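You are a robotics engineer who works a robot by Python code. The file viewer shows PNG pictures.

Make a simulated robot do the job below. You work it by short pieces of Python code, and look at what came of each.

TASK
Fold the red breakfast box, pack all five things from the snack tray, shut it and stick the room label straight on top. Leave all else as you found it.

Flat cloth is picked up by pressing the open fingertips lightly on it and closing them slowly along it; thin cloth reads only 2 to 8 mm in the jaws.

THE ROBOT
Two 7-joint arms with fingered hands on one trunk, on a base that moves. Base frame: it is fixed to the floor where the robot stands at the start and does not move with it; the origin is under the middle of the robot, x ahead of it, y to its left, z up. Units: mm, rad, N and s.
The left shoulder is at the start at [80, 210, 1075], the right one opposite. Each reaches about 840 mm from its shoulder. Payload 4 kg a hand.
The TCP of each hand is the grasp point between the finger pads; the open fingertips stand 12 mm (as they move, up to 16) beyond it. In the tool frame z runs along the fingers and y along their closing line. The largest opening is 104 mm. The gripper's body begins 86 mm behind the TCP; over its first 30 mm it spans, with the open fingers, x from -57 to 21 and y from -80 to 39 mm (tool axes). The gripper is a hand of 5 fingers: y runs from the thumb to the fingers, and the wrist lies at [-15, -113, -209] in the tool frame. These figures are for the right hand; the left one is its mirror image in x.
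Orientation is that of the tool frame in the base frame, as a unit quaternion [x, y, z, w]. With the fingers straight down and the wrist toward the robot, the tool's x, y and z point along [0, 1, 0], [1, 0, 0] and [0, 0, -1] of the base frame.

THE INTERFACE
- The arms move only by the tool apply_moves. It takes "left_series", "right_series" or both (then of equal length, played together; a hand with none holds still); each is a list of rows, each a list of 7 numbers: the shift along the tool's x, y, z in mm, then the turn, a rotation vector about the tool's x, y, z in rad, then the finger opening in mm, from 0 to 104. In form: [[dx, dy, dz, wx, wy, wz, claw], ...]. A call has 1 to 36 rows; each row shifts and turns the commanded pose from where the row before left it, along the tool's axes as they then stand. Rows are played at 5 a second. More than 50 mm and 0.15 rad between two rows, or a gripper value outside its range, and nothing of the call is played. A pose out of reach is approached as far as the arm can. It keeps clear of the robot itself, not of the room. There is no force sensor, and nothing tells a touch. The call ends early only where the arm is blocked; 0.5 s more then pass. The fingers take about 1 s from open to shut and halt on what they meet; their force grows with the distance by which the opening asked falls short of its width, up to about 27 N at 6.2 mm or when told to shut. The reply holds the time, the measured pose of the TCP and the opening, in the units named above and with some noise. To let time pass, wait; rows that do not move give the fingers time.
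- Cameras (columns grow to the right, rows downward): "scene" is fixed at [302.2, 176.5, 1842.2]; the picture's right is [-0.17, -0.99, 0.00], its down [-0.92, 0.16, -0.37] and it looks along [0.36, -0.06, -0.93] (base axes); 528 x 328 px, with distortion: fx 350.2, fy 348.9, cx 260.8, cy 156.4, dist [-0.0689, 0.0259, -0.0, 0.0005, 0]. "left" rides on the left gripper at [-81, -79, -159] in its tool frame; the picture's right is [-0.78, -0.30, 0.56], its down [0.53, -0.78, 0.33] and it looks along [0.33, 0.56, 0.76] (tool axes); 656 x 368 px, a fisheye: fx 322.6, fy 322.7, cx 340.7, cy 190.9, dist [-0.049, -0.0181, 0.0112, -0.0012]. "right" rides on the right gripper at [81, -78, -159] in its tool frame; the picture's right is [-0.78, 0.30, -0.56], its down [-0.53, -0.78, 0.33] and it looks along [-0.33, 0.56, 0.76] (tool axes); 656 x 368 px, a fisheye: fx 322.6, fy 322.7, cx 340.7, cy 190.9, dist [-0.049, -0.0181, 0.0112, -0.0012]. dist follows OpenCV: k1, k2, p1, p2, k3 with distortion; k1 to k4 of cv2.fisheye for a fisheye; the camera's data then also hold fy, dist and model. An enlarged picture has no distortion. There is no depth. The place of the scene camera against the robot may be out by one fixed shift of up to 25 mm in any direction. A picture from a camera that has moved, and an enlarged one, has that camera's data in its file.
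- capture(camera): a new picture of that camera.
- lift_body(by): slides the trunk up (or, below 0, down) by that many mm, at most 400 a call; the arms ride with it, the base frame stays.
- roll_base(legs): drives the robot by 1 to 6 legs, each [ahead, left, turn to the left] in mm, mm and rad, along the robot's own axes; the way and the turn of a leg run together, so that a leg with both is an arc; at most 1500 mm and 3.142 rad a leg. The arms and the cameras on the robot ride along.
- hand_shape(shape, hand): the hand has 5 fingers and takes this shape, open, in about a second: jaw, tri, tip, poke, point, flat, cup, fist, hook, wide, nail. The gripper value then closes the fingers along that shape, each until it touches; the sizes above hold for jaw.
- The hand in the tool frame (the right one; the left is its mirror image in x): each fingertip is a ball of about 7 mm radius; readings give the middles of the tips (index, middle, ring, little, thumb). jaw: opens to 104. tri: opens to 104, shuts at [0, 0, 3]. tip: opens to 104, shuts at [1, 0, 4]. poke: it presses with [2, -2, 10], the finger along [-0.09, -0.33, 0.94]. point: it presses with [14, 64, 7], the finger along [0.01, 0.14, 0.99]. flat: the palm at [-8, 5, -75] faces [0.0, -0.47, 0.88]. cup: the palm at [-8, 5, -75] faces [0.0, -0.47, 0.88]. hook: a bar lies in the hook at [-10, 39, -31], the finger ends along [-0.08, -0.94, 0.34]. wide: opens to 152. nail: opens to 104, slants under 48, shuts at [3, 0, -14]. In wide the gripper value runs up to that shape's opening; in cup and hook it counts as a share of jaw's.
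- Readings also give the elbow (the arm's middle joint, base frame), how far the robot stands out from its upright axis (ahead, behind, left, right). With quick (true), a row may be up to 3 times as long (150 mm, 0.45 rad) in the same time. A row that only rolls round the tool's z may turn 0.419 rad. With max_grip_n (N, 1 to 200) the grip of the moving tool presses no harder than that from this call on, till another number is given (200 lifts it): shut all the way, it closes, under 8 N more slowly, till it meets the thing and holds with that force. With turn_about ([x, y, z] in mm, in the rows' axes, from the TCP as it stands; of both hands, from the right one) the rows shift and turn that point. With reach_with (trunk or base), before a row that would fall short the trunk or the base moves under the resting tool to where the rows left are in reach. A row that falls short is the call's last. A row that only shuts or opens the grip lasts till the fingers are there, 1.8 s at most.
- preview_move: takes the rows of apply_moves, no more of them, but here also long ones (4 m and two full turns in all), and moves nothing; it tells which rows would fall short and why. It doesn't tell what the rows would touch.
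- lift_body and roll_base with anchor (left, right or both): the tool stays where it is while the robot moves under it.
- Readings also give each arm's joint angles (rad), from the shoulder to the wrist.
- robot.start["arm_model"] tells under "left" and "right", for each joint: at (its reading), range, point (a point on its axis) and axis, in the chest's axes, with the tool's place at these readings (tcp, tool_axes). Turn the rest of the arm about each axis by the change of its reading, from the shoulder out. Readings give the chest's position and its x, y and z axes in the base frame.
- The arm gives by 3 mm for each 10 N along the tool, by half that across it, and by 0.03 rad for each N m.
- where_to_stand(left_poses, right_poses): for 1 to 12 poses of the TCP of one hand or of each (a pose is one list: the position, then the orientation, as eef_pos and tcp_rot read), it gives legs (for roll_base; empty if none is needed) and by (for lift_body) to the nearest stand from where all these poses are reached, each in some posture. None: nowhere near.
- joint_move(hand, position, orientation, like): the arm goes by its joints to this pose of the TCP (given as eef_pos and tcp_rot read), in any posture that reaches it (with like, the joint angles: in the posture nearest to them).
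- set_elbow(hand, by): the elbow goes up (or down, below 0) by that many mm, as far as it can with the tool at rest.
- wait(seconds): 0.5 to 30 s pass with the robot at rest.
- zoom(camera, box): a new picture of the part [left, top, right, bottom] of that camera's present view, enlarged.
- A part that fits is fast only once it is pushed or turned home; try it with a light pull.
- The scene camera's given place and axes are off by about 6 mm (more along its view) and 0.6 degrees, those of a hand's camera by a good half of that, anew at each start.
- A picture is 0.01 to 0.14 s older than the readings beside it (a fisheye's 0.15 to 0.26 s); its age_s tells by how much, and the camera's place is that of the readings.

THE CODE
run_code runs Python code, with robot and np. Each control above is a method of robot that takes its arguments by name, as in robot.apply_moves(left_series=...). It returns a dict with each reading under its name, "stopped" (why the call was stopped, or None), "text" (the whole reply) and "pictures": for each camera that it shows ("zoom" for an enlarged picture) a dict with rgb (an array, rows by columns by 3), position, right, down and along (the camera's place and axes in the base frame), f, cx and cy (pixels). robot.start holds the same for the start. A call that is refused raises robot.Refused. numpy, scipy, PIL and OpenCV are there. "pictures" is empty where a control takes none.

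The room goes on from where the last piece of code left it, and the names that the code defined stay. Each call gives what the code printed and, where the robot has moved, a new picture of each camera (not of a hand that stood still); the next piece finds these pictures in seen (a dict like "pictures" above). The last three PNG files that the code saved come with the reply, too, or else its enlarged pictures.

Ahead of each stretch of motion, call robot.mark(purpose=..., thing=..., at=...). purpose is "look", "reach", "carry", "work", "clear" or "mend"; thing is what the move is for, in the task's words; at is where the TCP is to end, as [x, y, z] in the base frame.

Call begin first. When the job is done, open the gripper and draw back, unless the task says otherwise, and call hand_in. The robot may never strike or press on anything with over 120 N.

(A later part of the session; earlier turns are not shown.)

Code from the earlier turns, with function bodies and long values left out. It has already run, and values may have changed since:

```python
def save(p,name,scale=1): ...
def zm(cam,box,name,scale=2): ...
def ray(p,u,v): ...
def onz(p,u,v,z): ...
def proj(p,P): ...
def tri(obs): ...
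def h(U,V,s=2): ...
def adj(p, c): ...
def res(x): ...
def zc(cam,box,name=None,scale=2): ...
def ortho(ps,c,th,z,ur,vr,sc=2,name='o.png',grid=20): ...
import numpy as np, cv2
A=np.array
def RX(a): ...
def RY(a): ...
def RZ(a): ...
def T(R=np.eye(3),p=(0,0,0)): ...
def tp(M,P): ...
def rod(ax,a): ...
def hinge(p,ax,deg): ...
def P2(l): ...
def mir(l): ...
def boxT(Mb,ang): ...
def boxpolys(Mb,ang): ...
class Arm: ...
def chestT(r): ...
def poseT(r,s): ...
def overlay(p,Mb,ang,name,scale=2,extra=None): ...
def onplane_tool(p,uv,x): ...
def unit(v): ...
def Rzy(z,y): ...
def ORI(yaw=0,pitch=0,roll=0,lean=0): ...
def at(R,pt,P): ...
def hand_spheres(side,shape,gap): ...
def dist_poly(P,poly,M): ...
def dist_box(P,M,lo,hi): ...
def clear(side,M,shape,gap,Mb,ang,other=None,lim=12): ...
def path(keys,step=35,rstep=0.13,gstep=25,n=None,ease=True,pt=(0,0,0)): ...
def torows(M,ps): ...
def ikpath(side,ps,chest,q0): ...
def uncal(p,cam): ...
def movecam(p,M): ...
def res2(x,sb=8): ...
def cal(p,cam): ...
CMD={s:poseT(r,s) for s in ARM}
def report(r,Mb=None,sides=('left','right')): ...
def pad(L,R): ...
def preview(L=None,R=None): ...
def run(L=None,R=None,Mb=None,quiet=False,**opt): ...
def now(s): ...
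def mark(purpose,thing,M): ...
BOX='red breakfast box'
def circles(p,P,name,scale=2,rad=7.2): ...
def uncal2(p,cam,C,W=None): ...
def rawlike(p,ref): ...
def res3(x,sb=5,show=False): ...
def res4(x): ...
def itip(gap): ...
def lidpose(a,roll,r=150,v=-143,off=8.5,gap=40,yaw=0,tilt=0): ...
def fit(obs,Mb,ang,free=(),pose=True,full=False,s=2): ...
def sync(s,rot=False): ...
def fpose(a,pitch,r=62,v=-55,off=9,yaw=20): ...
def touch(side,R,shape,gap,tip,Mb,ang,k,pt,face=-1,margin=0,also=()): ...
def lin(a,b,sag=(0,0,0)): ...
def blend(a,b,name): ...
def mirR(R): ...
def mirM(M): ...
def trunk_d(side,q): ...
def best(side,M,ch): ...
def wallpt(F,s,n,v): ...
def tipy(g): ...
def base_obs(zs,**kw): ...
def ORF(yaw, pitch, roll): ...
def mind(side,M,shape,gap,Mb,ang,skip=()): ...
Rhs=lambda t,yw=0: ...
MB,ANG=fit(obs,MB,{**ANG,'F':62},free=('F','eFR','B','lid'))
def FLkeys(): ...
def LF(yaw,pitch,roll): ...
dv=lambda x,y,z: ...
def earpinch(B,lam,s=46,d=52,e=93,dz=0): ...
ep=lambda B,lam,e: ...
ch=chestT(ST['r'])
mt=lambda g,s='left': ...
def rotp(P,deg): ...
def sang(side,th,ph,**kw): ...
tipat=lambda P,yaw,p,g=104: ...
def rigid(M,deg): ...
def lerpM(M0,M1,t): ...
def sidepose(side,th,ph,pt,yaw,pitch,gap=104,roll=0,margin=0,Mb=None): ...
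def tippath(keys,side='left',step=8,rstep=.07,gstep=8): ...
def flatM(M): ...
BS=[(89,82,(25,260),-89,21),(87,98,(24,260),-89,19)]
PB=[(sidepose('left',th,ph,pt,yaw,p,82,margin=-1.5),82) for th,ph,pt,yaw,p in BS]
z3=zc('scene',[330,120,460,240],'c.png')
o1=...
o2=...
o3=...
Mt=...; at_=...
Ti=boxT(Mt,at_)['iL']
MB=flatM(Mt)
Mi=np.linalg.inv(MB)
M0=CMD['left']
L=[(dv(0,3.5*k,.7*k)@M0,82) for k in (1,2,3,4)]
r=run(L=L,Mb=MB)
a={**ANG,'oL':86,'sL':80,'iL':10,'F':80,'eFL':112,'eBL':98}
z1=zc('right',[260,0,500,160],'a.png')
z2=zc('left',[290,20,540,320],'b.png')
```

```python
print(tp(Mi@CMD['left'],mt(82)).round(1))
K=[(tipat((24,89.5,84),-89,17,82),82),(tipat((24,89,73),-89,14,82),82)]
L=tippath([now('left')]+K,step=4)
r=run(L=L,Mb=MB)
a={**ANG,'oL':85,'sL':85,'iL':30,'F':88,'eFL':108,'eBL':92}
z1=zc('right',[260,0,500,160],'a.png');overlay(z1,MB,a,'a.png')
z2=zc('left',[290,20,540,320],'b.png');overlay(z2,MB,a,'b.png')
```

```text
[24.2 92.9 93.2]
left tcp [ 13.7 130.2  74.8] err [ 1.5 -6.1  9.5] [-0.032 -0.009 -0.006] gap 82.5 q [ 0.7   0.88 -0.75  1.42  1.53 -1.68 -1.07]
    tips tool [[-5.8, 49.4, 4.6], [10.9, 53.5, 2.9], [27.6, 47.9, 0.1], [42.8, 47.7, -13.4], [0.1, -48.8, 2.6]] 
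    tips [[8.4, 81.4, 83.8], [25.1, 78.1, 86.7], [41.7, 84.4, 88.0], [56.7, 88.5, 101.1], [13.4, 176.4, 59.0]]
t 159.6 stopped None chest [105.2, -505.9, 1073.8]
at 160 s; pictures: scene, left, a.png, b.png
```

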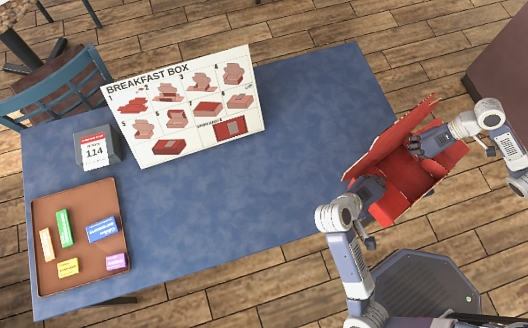

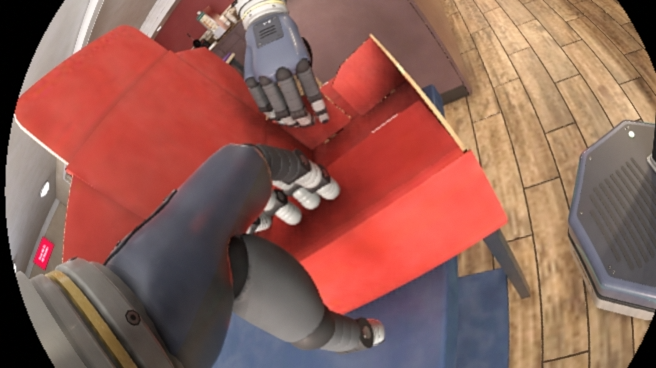

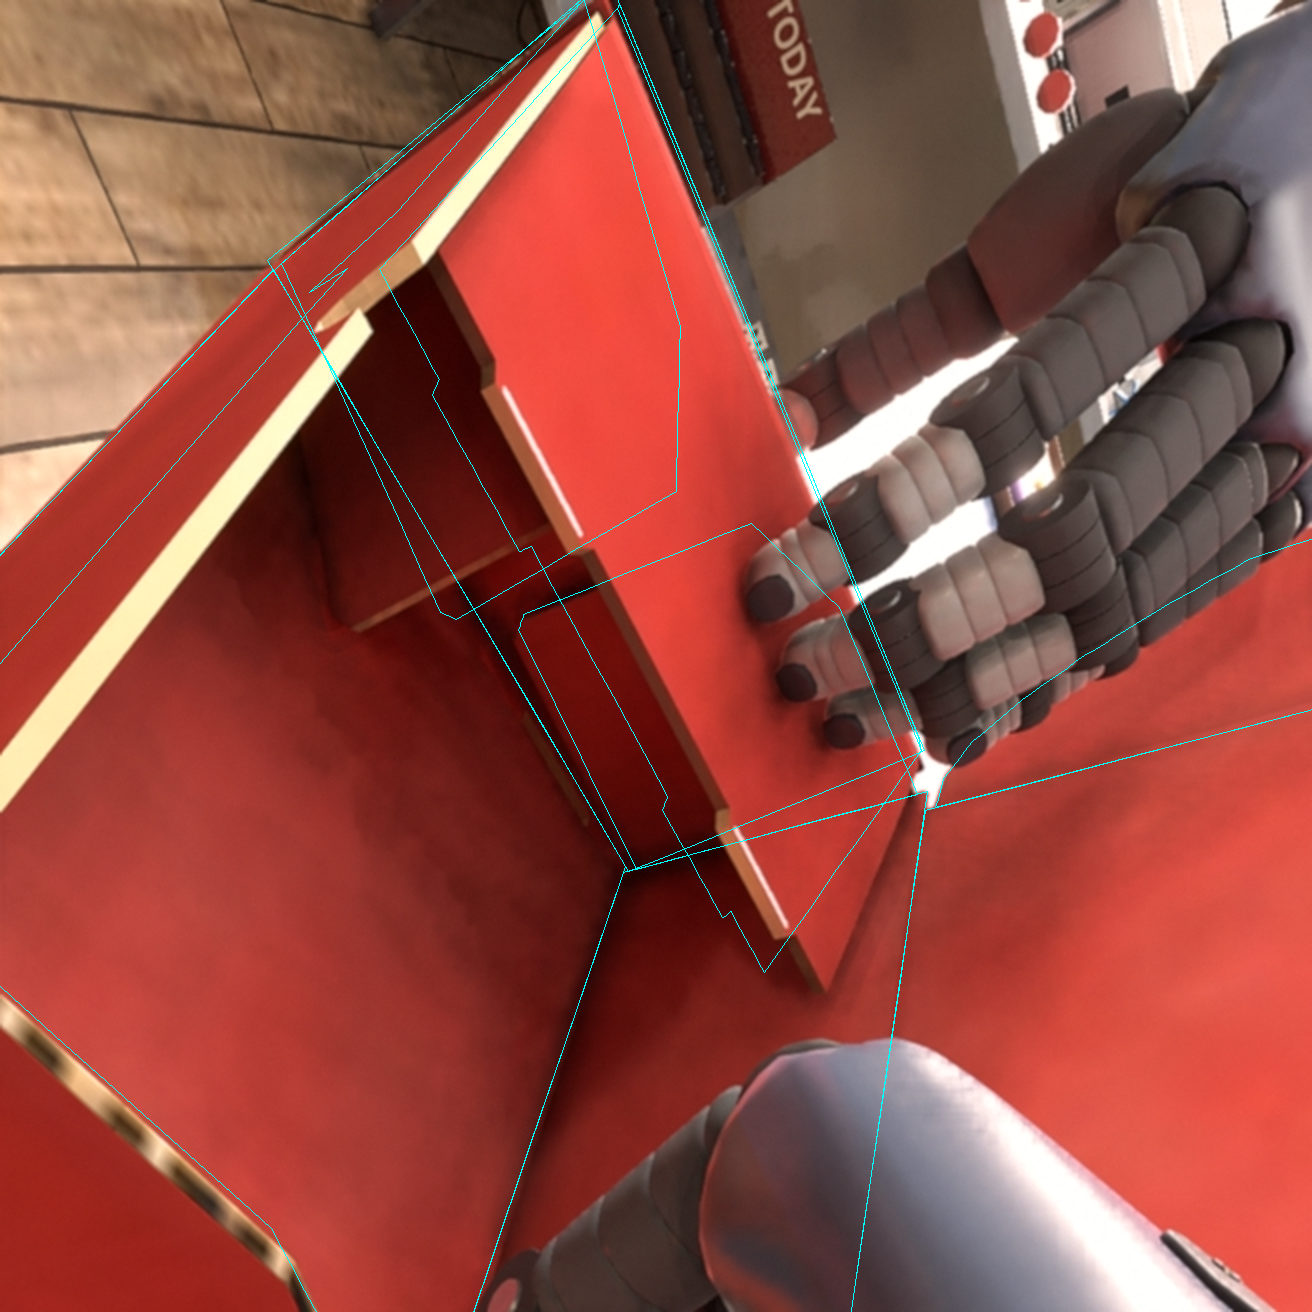

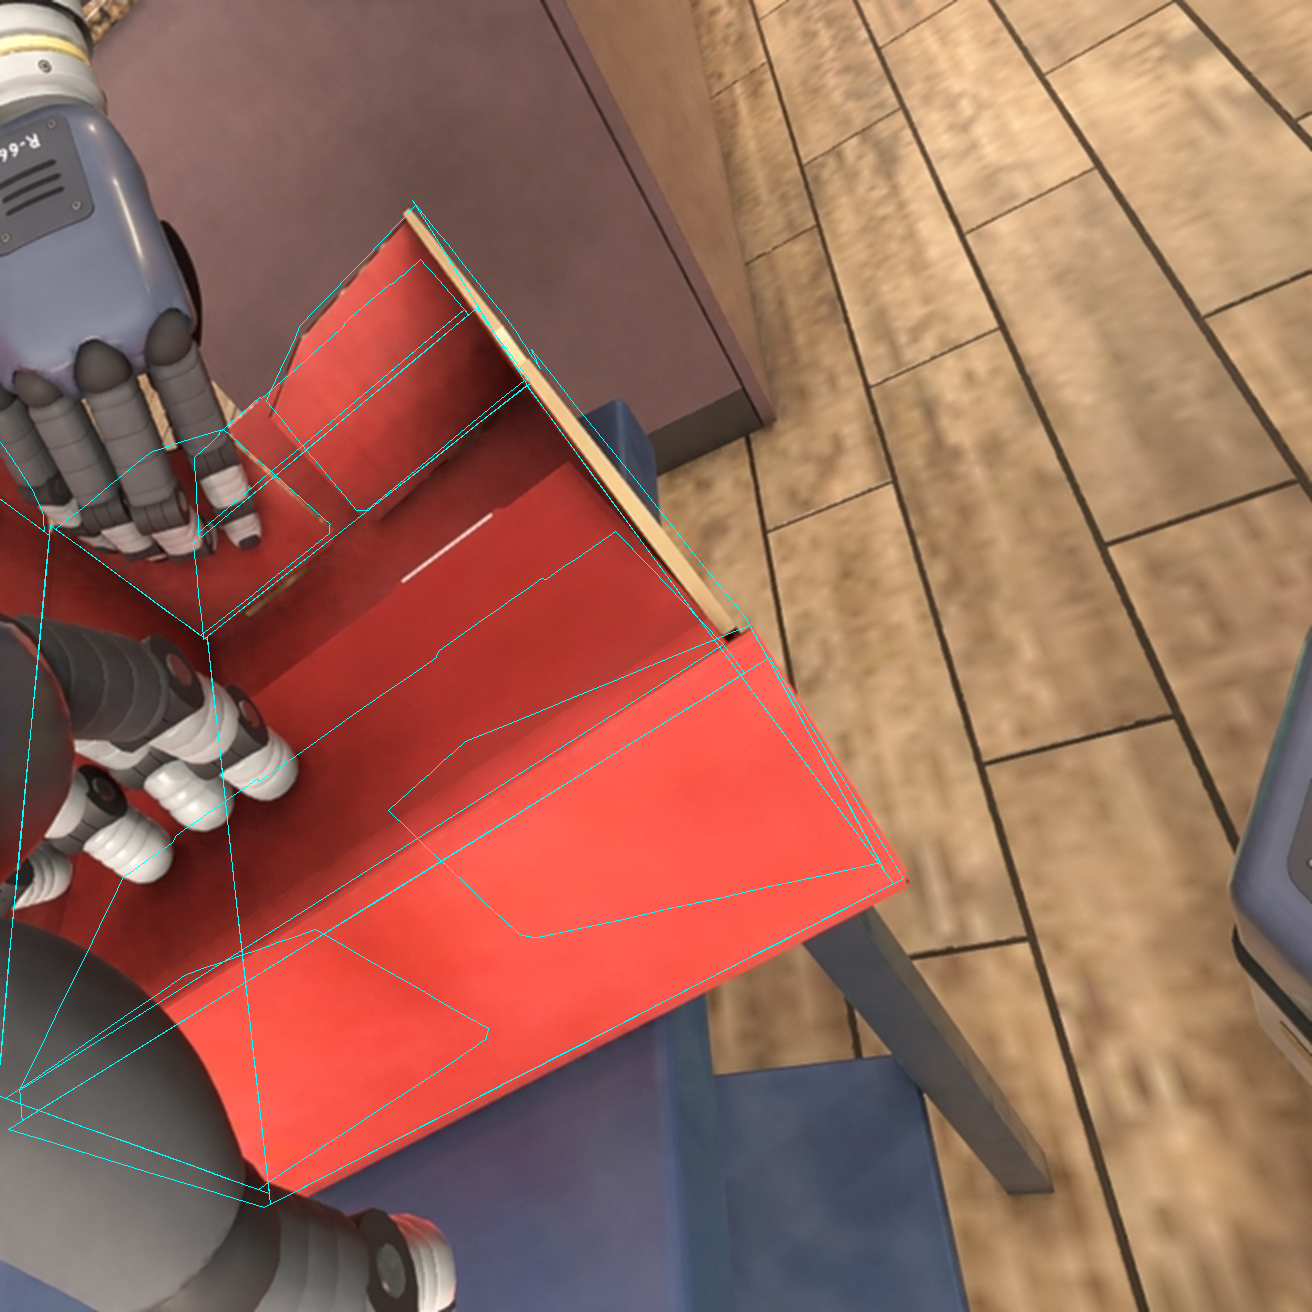

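```python
z3=zc('scene',[330,120,460,240],'c.png')
pr=cal(robot.capture(camera='right')['pictures']['right'],'right')
a={**ANG,'oL':90,'sL':95,'iL':6,'F':91,'eFL':126,'eBL':92,'eFR':96.5}
overlay(z3,MB,a,'c.png');overlay(pr,MB,a,'a.png')
print((Mi@CMD['right']).round(2))
for lam,u in((22,33),(18,0),(14,-40)):
    M=MB@T(RY(-lam)@ORI(90,0),(u,-117,47))
    print(u,clear('right',M,'jaw',40,MB,a,other=('left',CMD['left'],'jaw',82),lim=16),best('right',M,ch))
print(clear('right',M,'jaw',2,MB,a,lim=10))
```

```text
[[  -0.94   -0.      0.33   36.28]
 [   0.      1.      0.   -111.57]
 [  -0.33    0.     -0.94   43.65]
 [   0.      0.      0.      1.  ]]
33 [('B', 'ltip', 12.1), ('lid', 'ltip', 13.6), ('eBR', 'itip', 14.7)] 0.90
0 [('eBR', 'mtip', 12.1), ('eFR', 'itip', 15.0)] 0.86
-40 [('F', 'i0', 12.4)] 0.78
[('eBR', 'ltip', 4.7), ('eFR', 'rtip', -1.7)]
at 160 s; pictures: c.png, a.png
```

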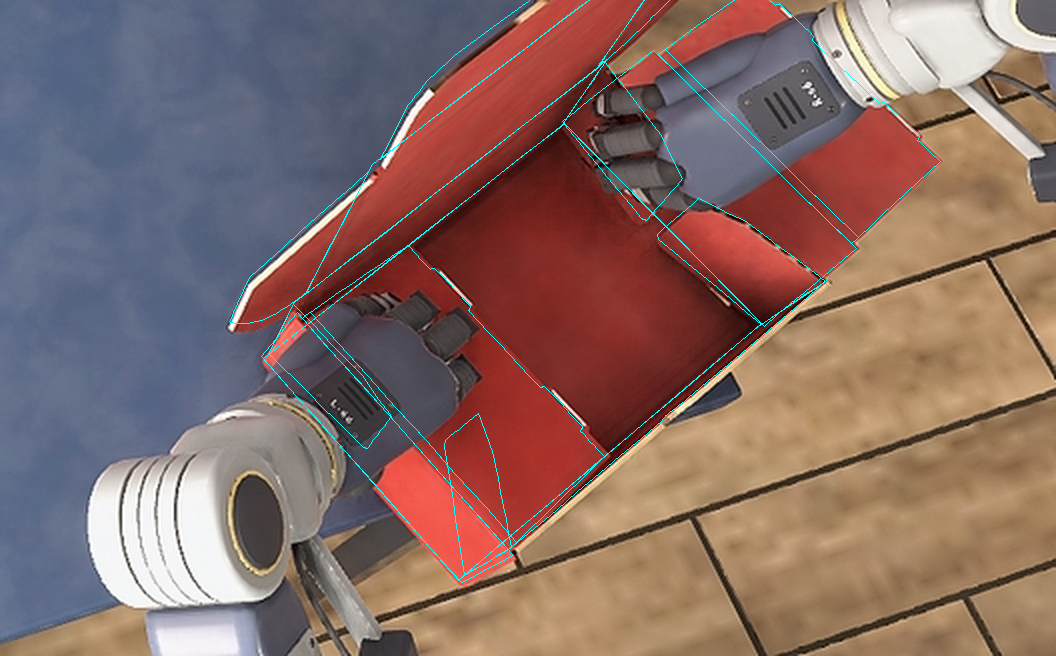

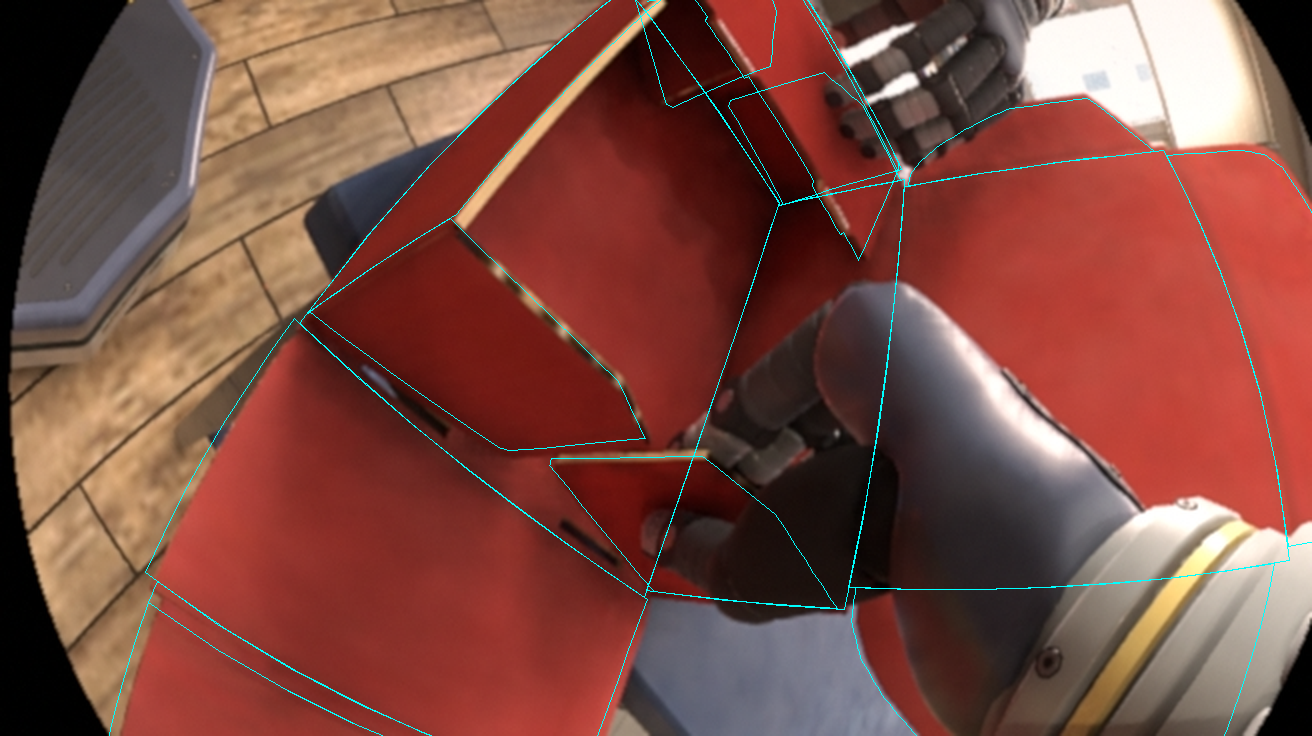

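```python
ANG.update(F=91,eFR=96.5,eBR=95)
M=MB@T(RY(-14)@ORI(90,0),(-39,-116.5,47));mark('reach',BOX+' (front ear)',M)
M0=MB@T(RY(-19.5)@ORI(90,0),(35.5,-114.5,46))
R=[(dv(0,-1,1.5)@CMD['right'],20),(M0,40),(M0,40)]+path([(M0,40),(M,40)],step=22)
r=run(R=R,Mb=MB,quiet=True)
z1=zc('right',[260,0,520,180],'a.png');overlay(z1,MB,a,'a.png')
z3=zc('scene',[330,110,470,240],'c.png');overlay(z3,MB,a,'c.png')
report(r,MB)
```

```text
left tcp [ 14.8 131.9  74.7] err [ 2.6 -4.5  9.4] [-0.04  -0.016 -0.006] gap 80.5 q [ 0.7   0.88 -0.75  1.42  1.53 -1.68 -1.07]
    tips tool [[-5.8, 47.9, 4.0], [11.2, 47.8, 3.6], [27.6, 47.9, 0.1], [42.8, 47.7, -13.4], [0.1, -48.8, 2.6]] 
    tips [[9.4, 84.7, 84.2], [26.4, 85.1, 84.8], [42.7, 86.2, 88.5], [57.7, 90.4, 101.6], [14.6, 178.0, 58.5]]
right tcp [ -37.3 -114.7   46. ] err [ 1.7  1.8 -1. ] [ 0.007  0.002 -0.003] gap 39.3 q [ 0.54  0.66 -0.66  1.78  1.07 -1.78 -1.09]
    tips tool [[5.7, 27.3, 3.7], [-10.5, 26.6, 3.6], [-26.9, 27.5, 0.2], [-42.9, 30.6, -11.9], [0.2, -28.1, 3.4]] 
    tips [[-41.8, -87.3, 41.2], [-26.1, -88.1, 45.2], [-11.0, -87.3, 52.4], [1.6, -84.4, 68.1], [-36.7, -142.8, 42.5]]
t 162.4 stopped None chest [105.1, -506.0, 1073.8]
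at 162 s; pictures: scene, right, a.png, c.png
```

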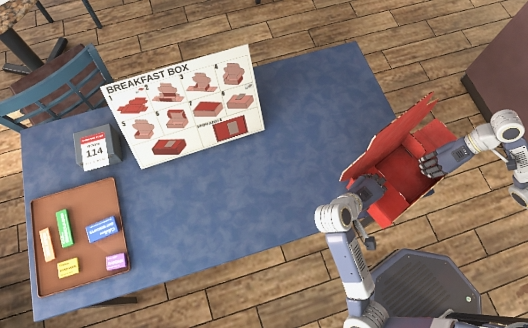

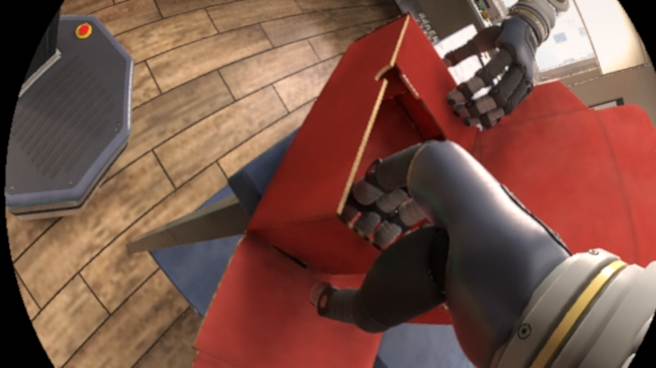

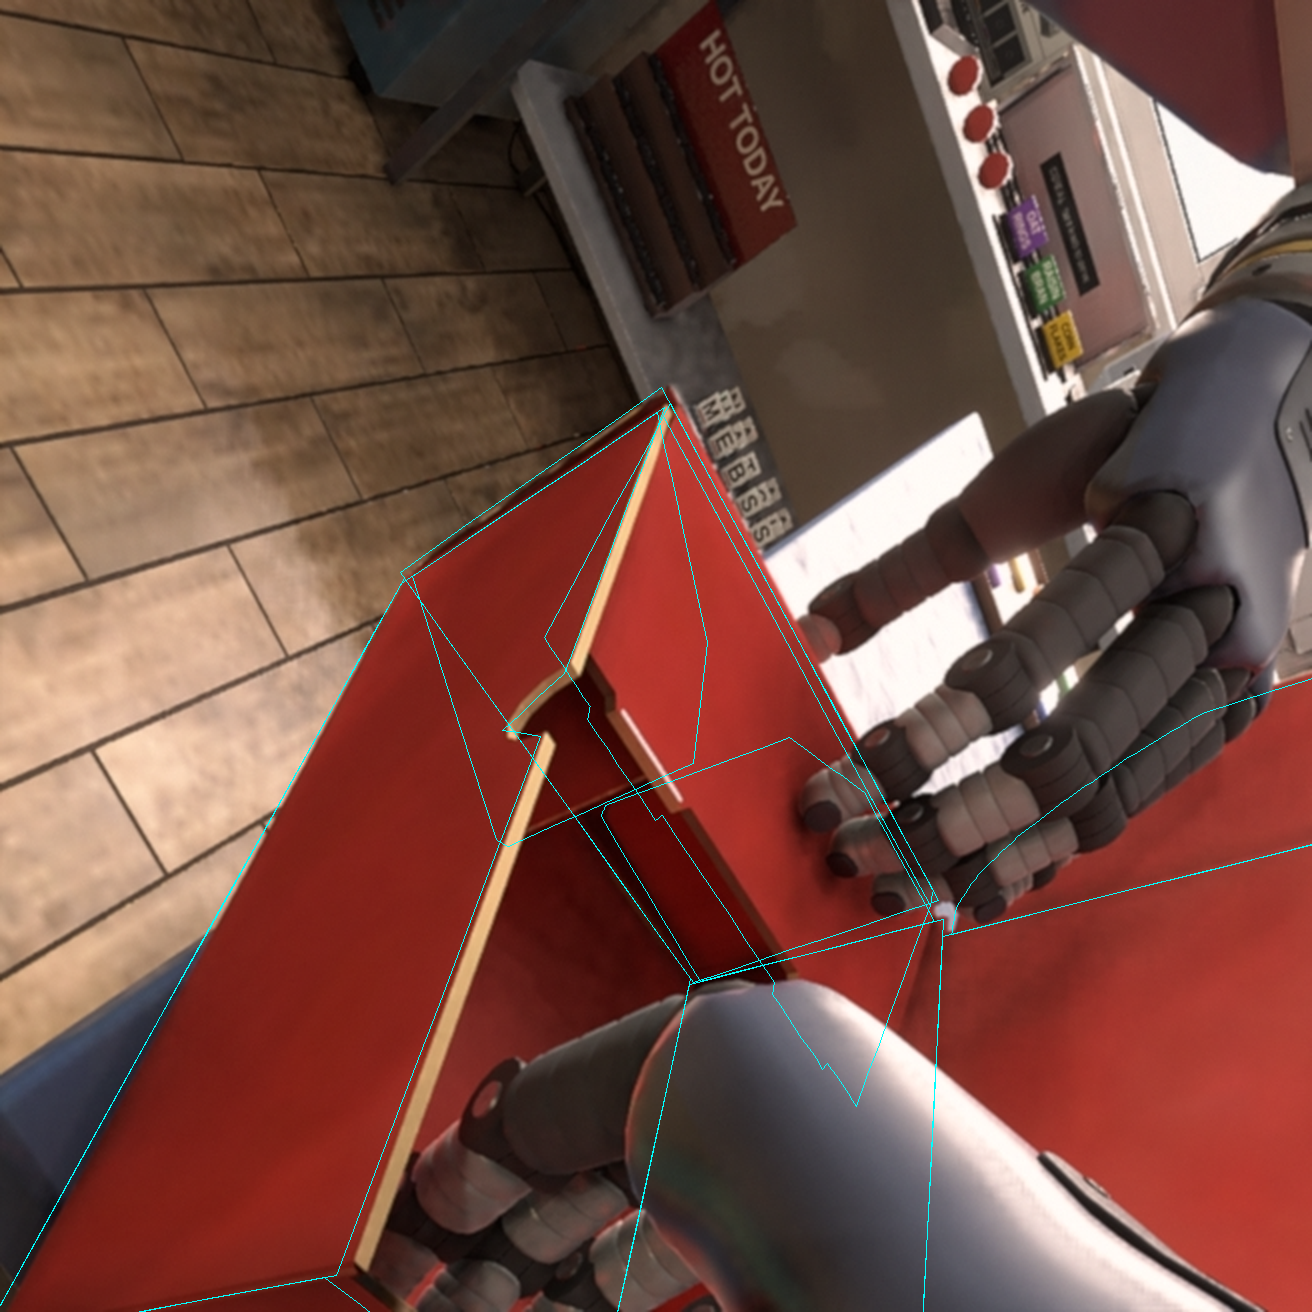

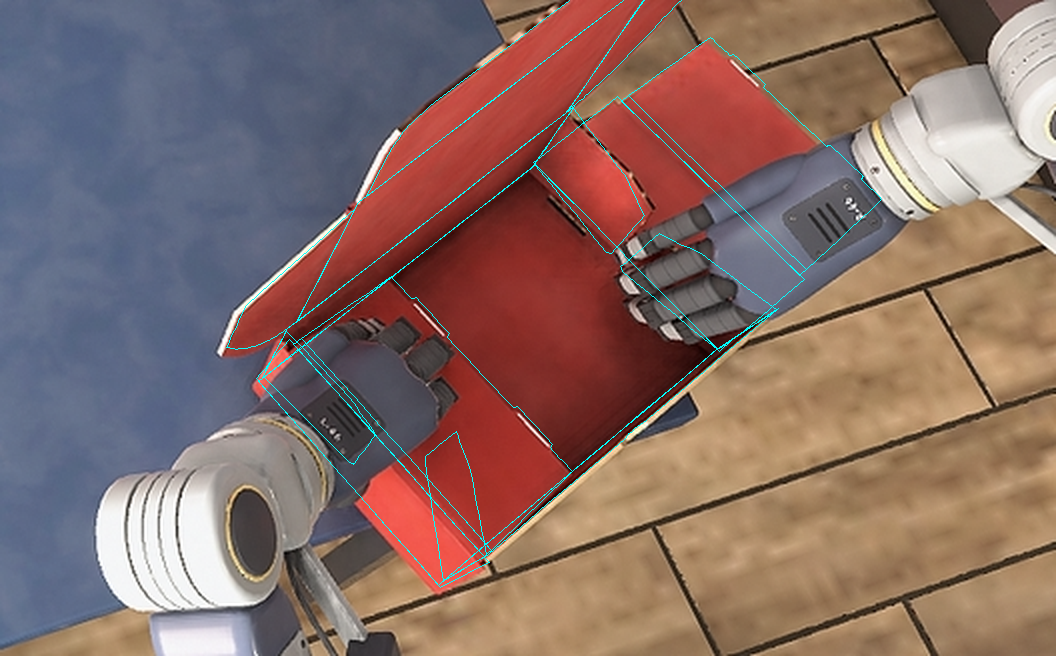

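```python
M=dv(0,-1,0)@CMD['right']
r=run(R=[(M,20),(M,0),(M,0),(M,0)],Mb=MB)
mark('mend',BOX+' (stuck front ear)',tipat((24,90,94),-89,16,82))
L=tippath([now('left'),(tipat((24,89,84),-89,15,82),82),(tipat((24,90.5,94),-89,16,82),82)],step=4)
r=run(L=L,Mb=MB)
a={**ANG,'oL':87,'sL':88,'iL':3,'F':91,'eFL':100,'eBL':92}
z1=zc('right',[340,0,480,140],'a.png');overlay(z1,MB,a,'a.png')
z2=zc('left',[290,20,540,320],'b.png');overlay(z2,MB,a,'b.png')
```

```text
right tcp [ -37.6 -116.6   46.5] err [ 1.4  0.9 -0.5] [0.006 0.002 0.001] gap 0.0 q [ 0.55  0.66 -0.66  1.78  1.08 -1.79 -1.09]
    tips tool [[6.7, 2.1, 3.7], [-10.7, 3.8, 2.1], [-28.0, 3.7, -0.5], [-41.4, 2.2, -11.8], [0.5, -8.3, 1.5]] 
    tips [[-43.2, -114.4, 41.3], [-26.7, -112.8, 47.1], [-10.5, -112.9, 53.7], [-0.2, -114.5, 67.9], [-37.7, -124.9, 44.9]]
t 164.8 stopped None chest [105.1, -506.1, 1073.7]
left tcp [ 13.3 136.9  84.2] err [ 1.1 -0.6 -0.4] [ 0.002 -0.    -0.004] gap 78.1 q [ 0.69  0.9  -0.73  1.42  1.54 -1.71 -1.04]
    tips tool [[-5.8, 47.9, 4.0], [10.6, 42.9, 3.7], [27.6, 47.9, 0.1], [42.8, 47.7, -13.4], [0.1, -48.8, 2.6]] 
    tips [[8.1, 89.7, 93.4], [24.5, 94.8, 92.4], [41.5, 91.2, 97.2], [56.6, 95.3, 110.1], [12.7, 183.1, 68.4]]
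t 166.5 stopped None chest [106.9, -503.9, 1075.7]
at 167 s; pictures: scene, right, left, a.png, b.png
```

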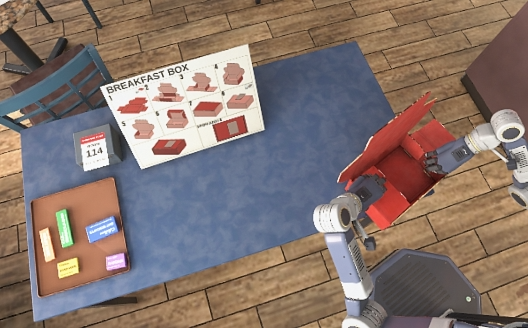

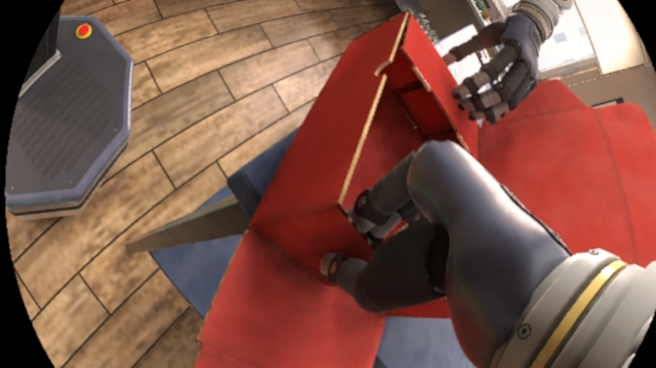

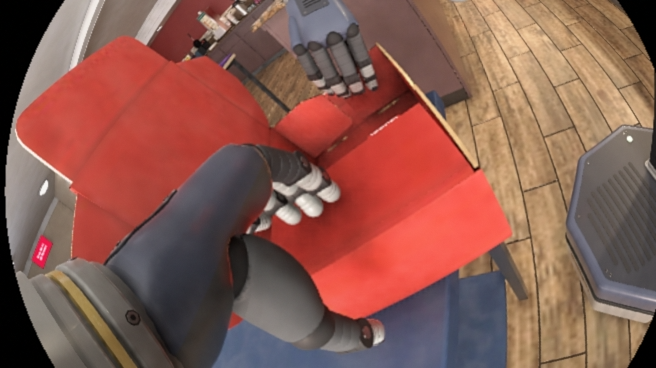

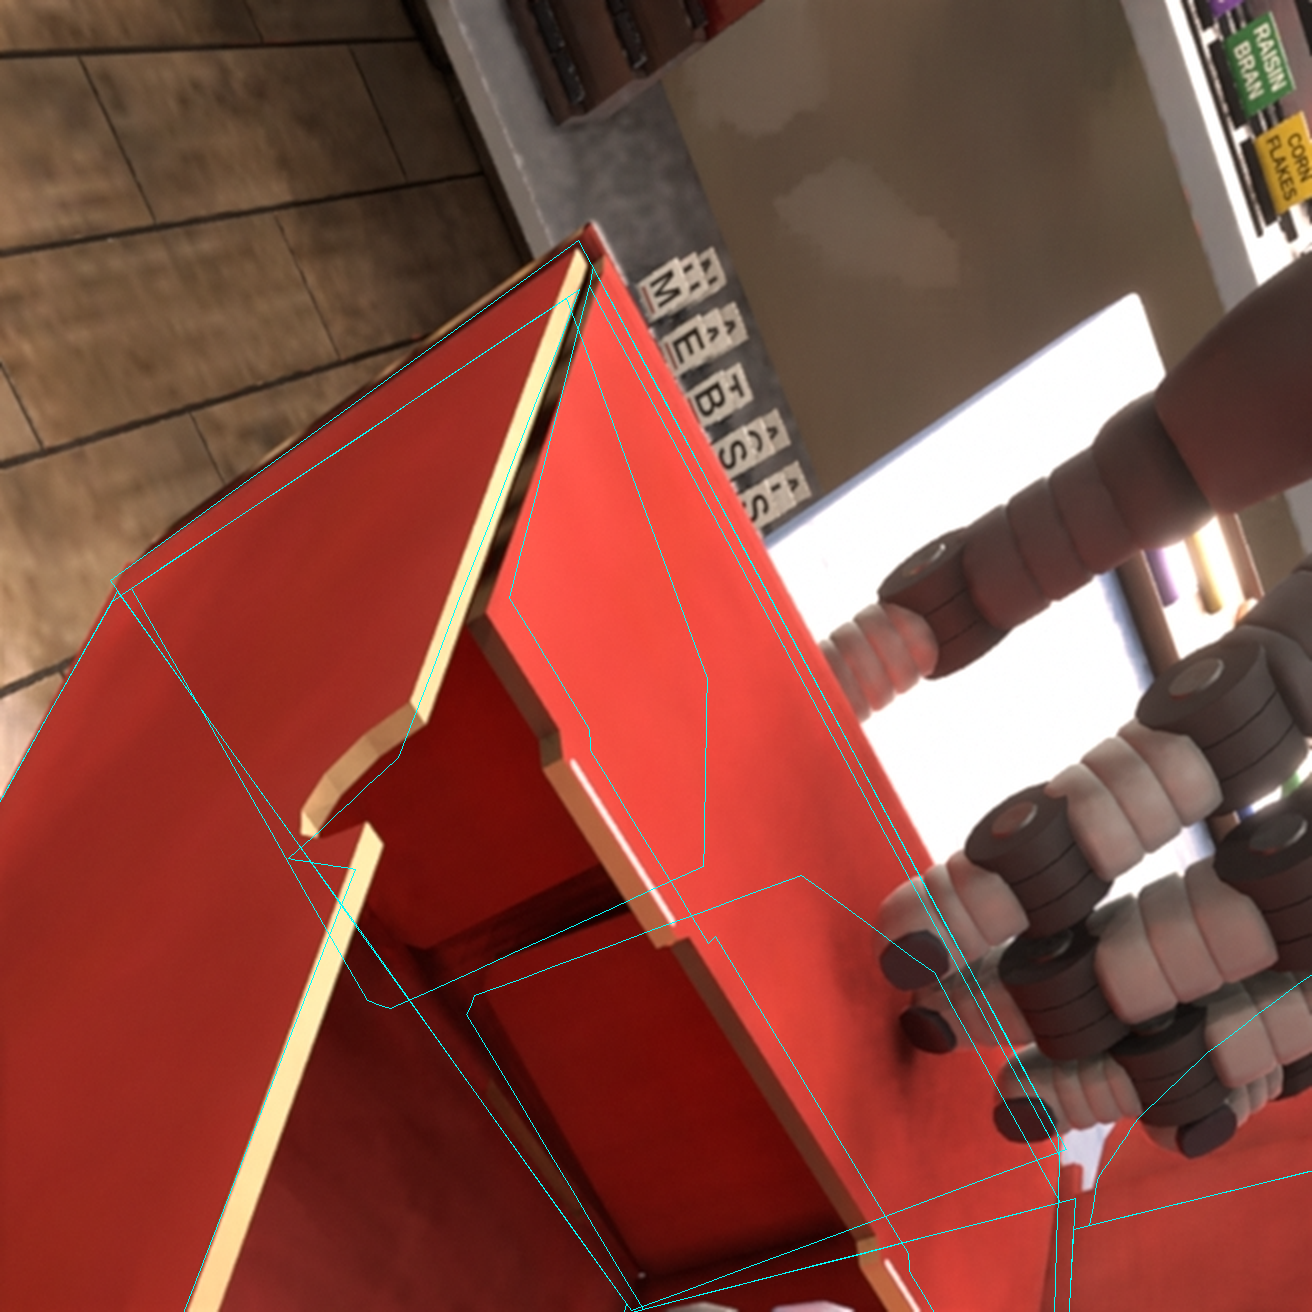

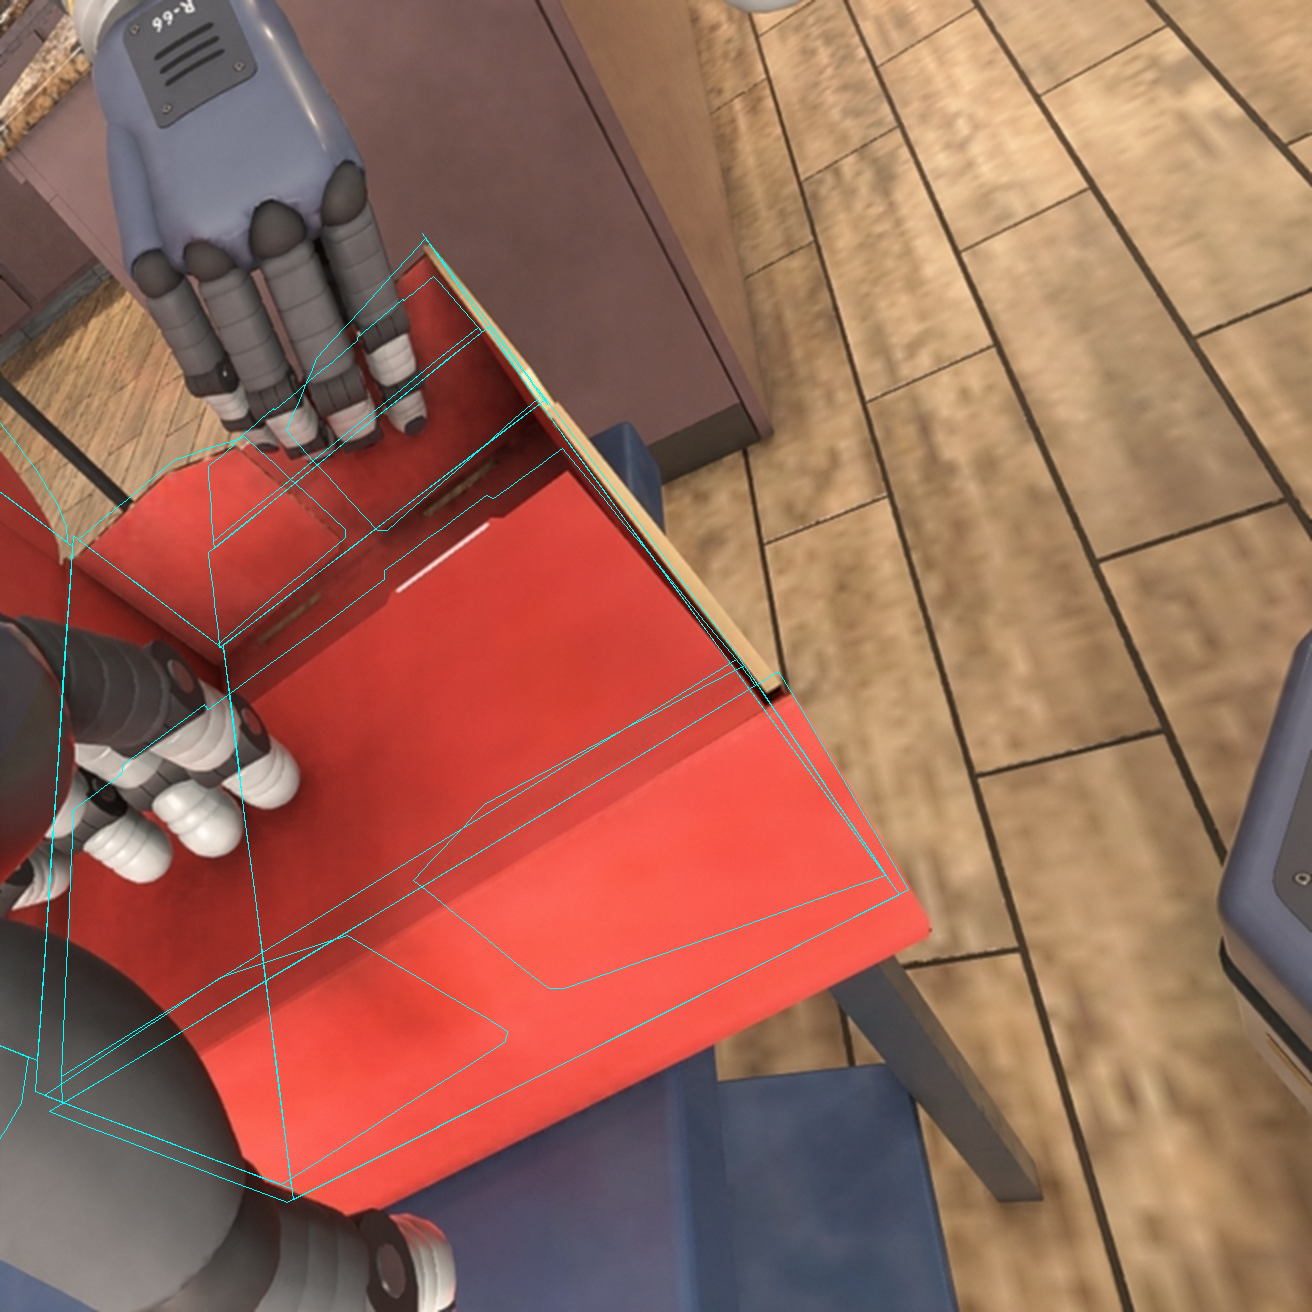

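```python
z3=zc('scene',[330,110,470,240],'c.png')
o1=base_obs(z1,nL=(420,711),nR=(374,832),FL=(581,255),eFL0=(425,948))+[(z1,'iL',(-76.2,292.7,1.5),(478,620)),(z1,'oL',(-83,207.2,1.5),(590,228))]
o2=base_obs(z2,FL=(775,688),FR=(428,250),sLf=(0,0))[:2]+[(z2,'iL',(-76.2,292.7,0),(568,471)),(z2,'oL',(-83,207.2,0),(793,696)),(z2,'base',(-83,126.5,0),(930,932)),(z2,'base',(43.2,-119.4,3),(290,616)),(z2,'base',(-43.2,-119.4,3),(460,488))]
Mt,at_=fit(o1+o2,MB,{**a,'iL':0},free=('oL','F','sL','eFL'))
overlay(z3,Mt,at_,'c.png')
Ti=boxT(Mt,at_)['iL'];print(tp(np.linalg.inv(Ti),tp(poseT(r,'left'),A(r['left_fingertips']))).round(1))
```

```text
fit [2.  9.5 0.5] {'oL': np.float64(90.3), 'F': np.float64(89.5), 'sL': np.float64(91.2), 'eFL': np.float64(93.5)}  res [-0.7, -0.0, -0.1, -1.3, 0.7, -0.1, -1.4, -0.4, 0.5, -0.4, -0.3, 1.1, -0.6, -0.1, -0.8, -2.3, 0.5, 0.7, -0.7, -0.0, 0.7, 0.0, -1.3, 0.5, -0.3, -0.8]
[[  6.8 251.9 -10. ]
 [ 23.1 247.   -8.8]
 [ 40.2 250.6 -13.7]
 [ 55.3 246.3 -26.6]
 [ 12.2 159.2  17.5]]
at 167 s; pictures: c.png
```

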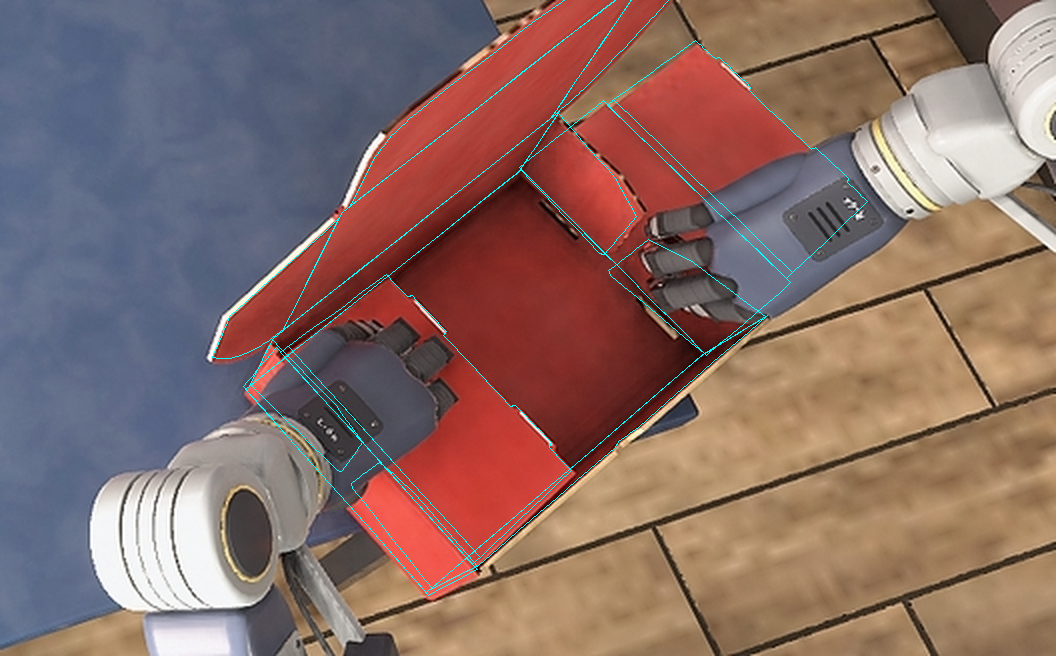

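```python
MB=flatM(Mt);Mi=np.linalg.inv(MB);ANG.update(F=89.5,eFL=92,eBL=91,eFR=86,eBR=88,B=84.5)
print(tp(Mi@CMD['left'],mt(82)).round(1))
K=[(tipat((22,80,76),-90,12,82),82),(tipat((22,79,57),-90,6,82),82)]
mark('work',BOX+' (left inner wall)',K[-1][0])
L=tippath([now('left')]+K,step=5)
r=run(L=L,Mb=MB)
a={**ANG,'oL':89,'sL':90,'iL':42}
z1=zc('right',[340,0,480,140],'a.png');overlay(z1,MB,a,'a.png')
z2=zc('left',[290,20,540,320],'b.png');overlay(z2,MB,a,'b.png')
z3=zc('scene',[330,110,470,240],'c.png');overlay(z3,MB,a,'c.png')
```

```text
[22.7 80.8 94. ]
left tcp [ 11.2 125.4  57. ] err [ 0.2 -1.8  1. ] [-0.005 -0.002 -0.   ] gap 80.0 q [ 0.67  0.91 -0.81  1.44  1.41 -1.7  -1.01]
    tips tool [[-6.8, 48.1, 5.1], [11.6, 47.7, 3.3], [27.6, 47.9, 0.1], [42.8, 47.7, -13.4], [0.1, -48.8, 2.6]] 
    tips [[4.4, 77.0, 57.2], [22.8, 77.6, 59.0], [38.8, 77.8, 62.2], [54.0, 79.4, 75.6], [11.4, 173.6, 49.1]]
t 168.9 stopped None chest [106.9, -504.2, 1075.7]
at 169 s; pictures: scene, left, a.png, b.png, c.png
```

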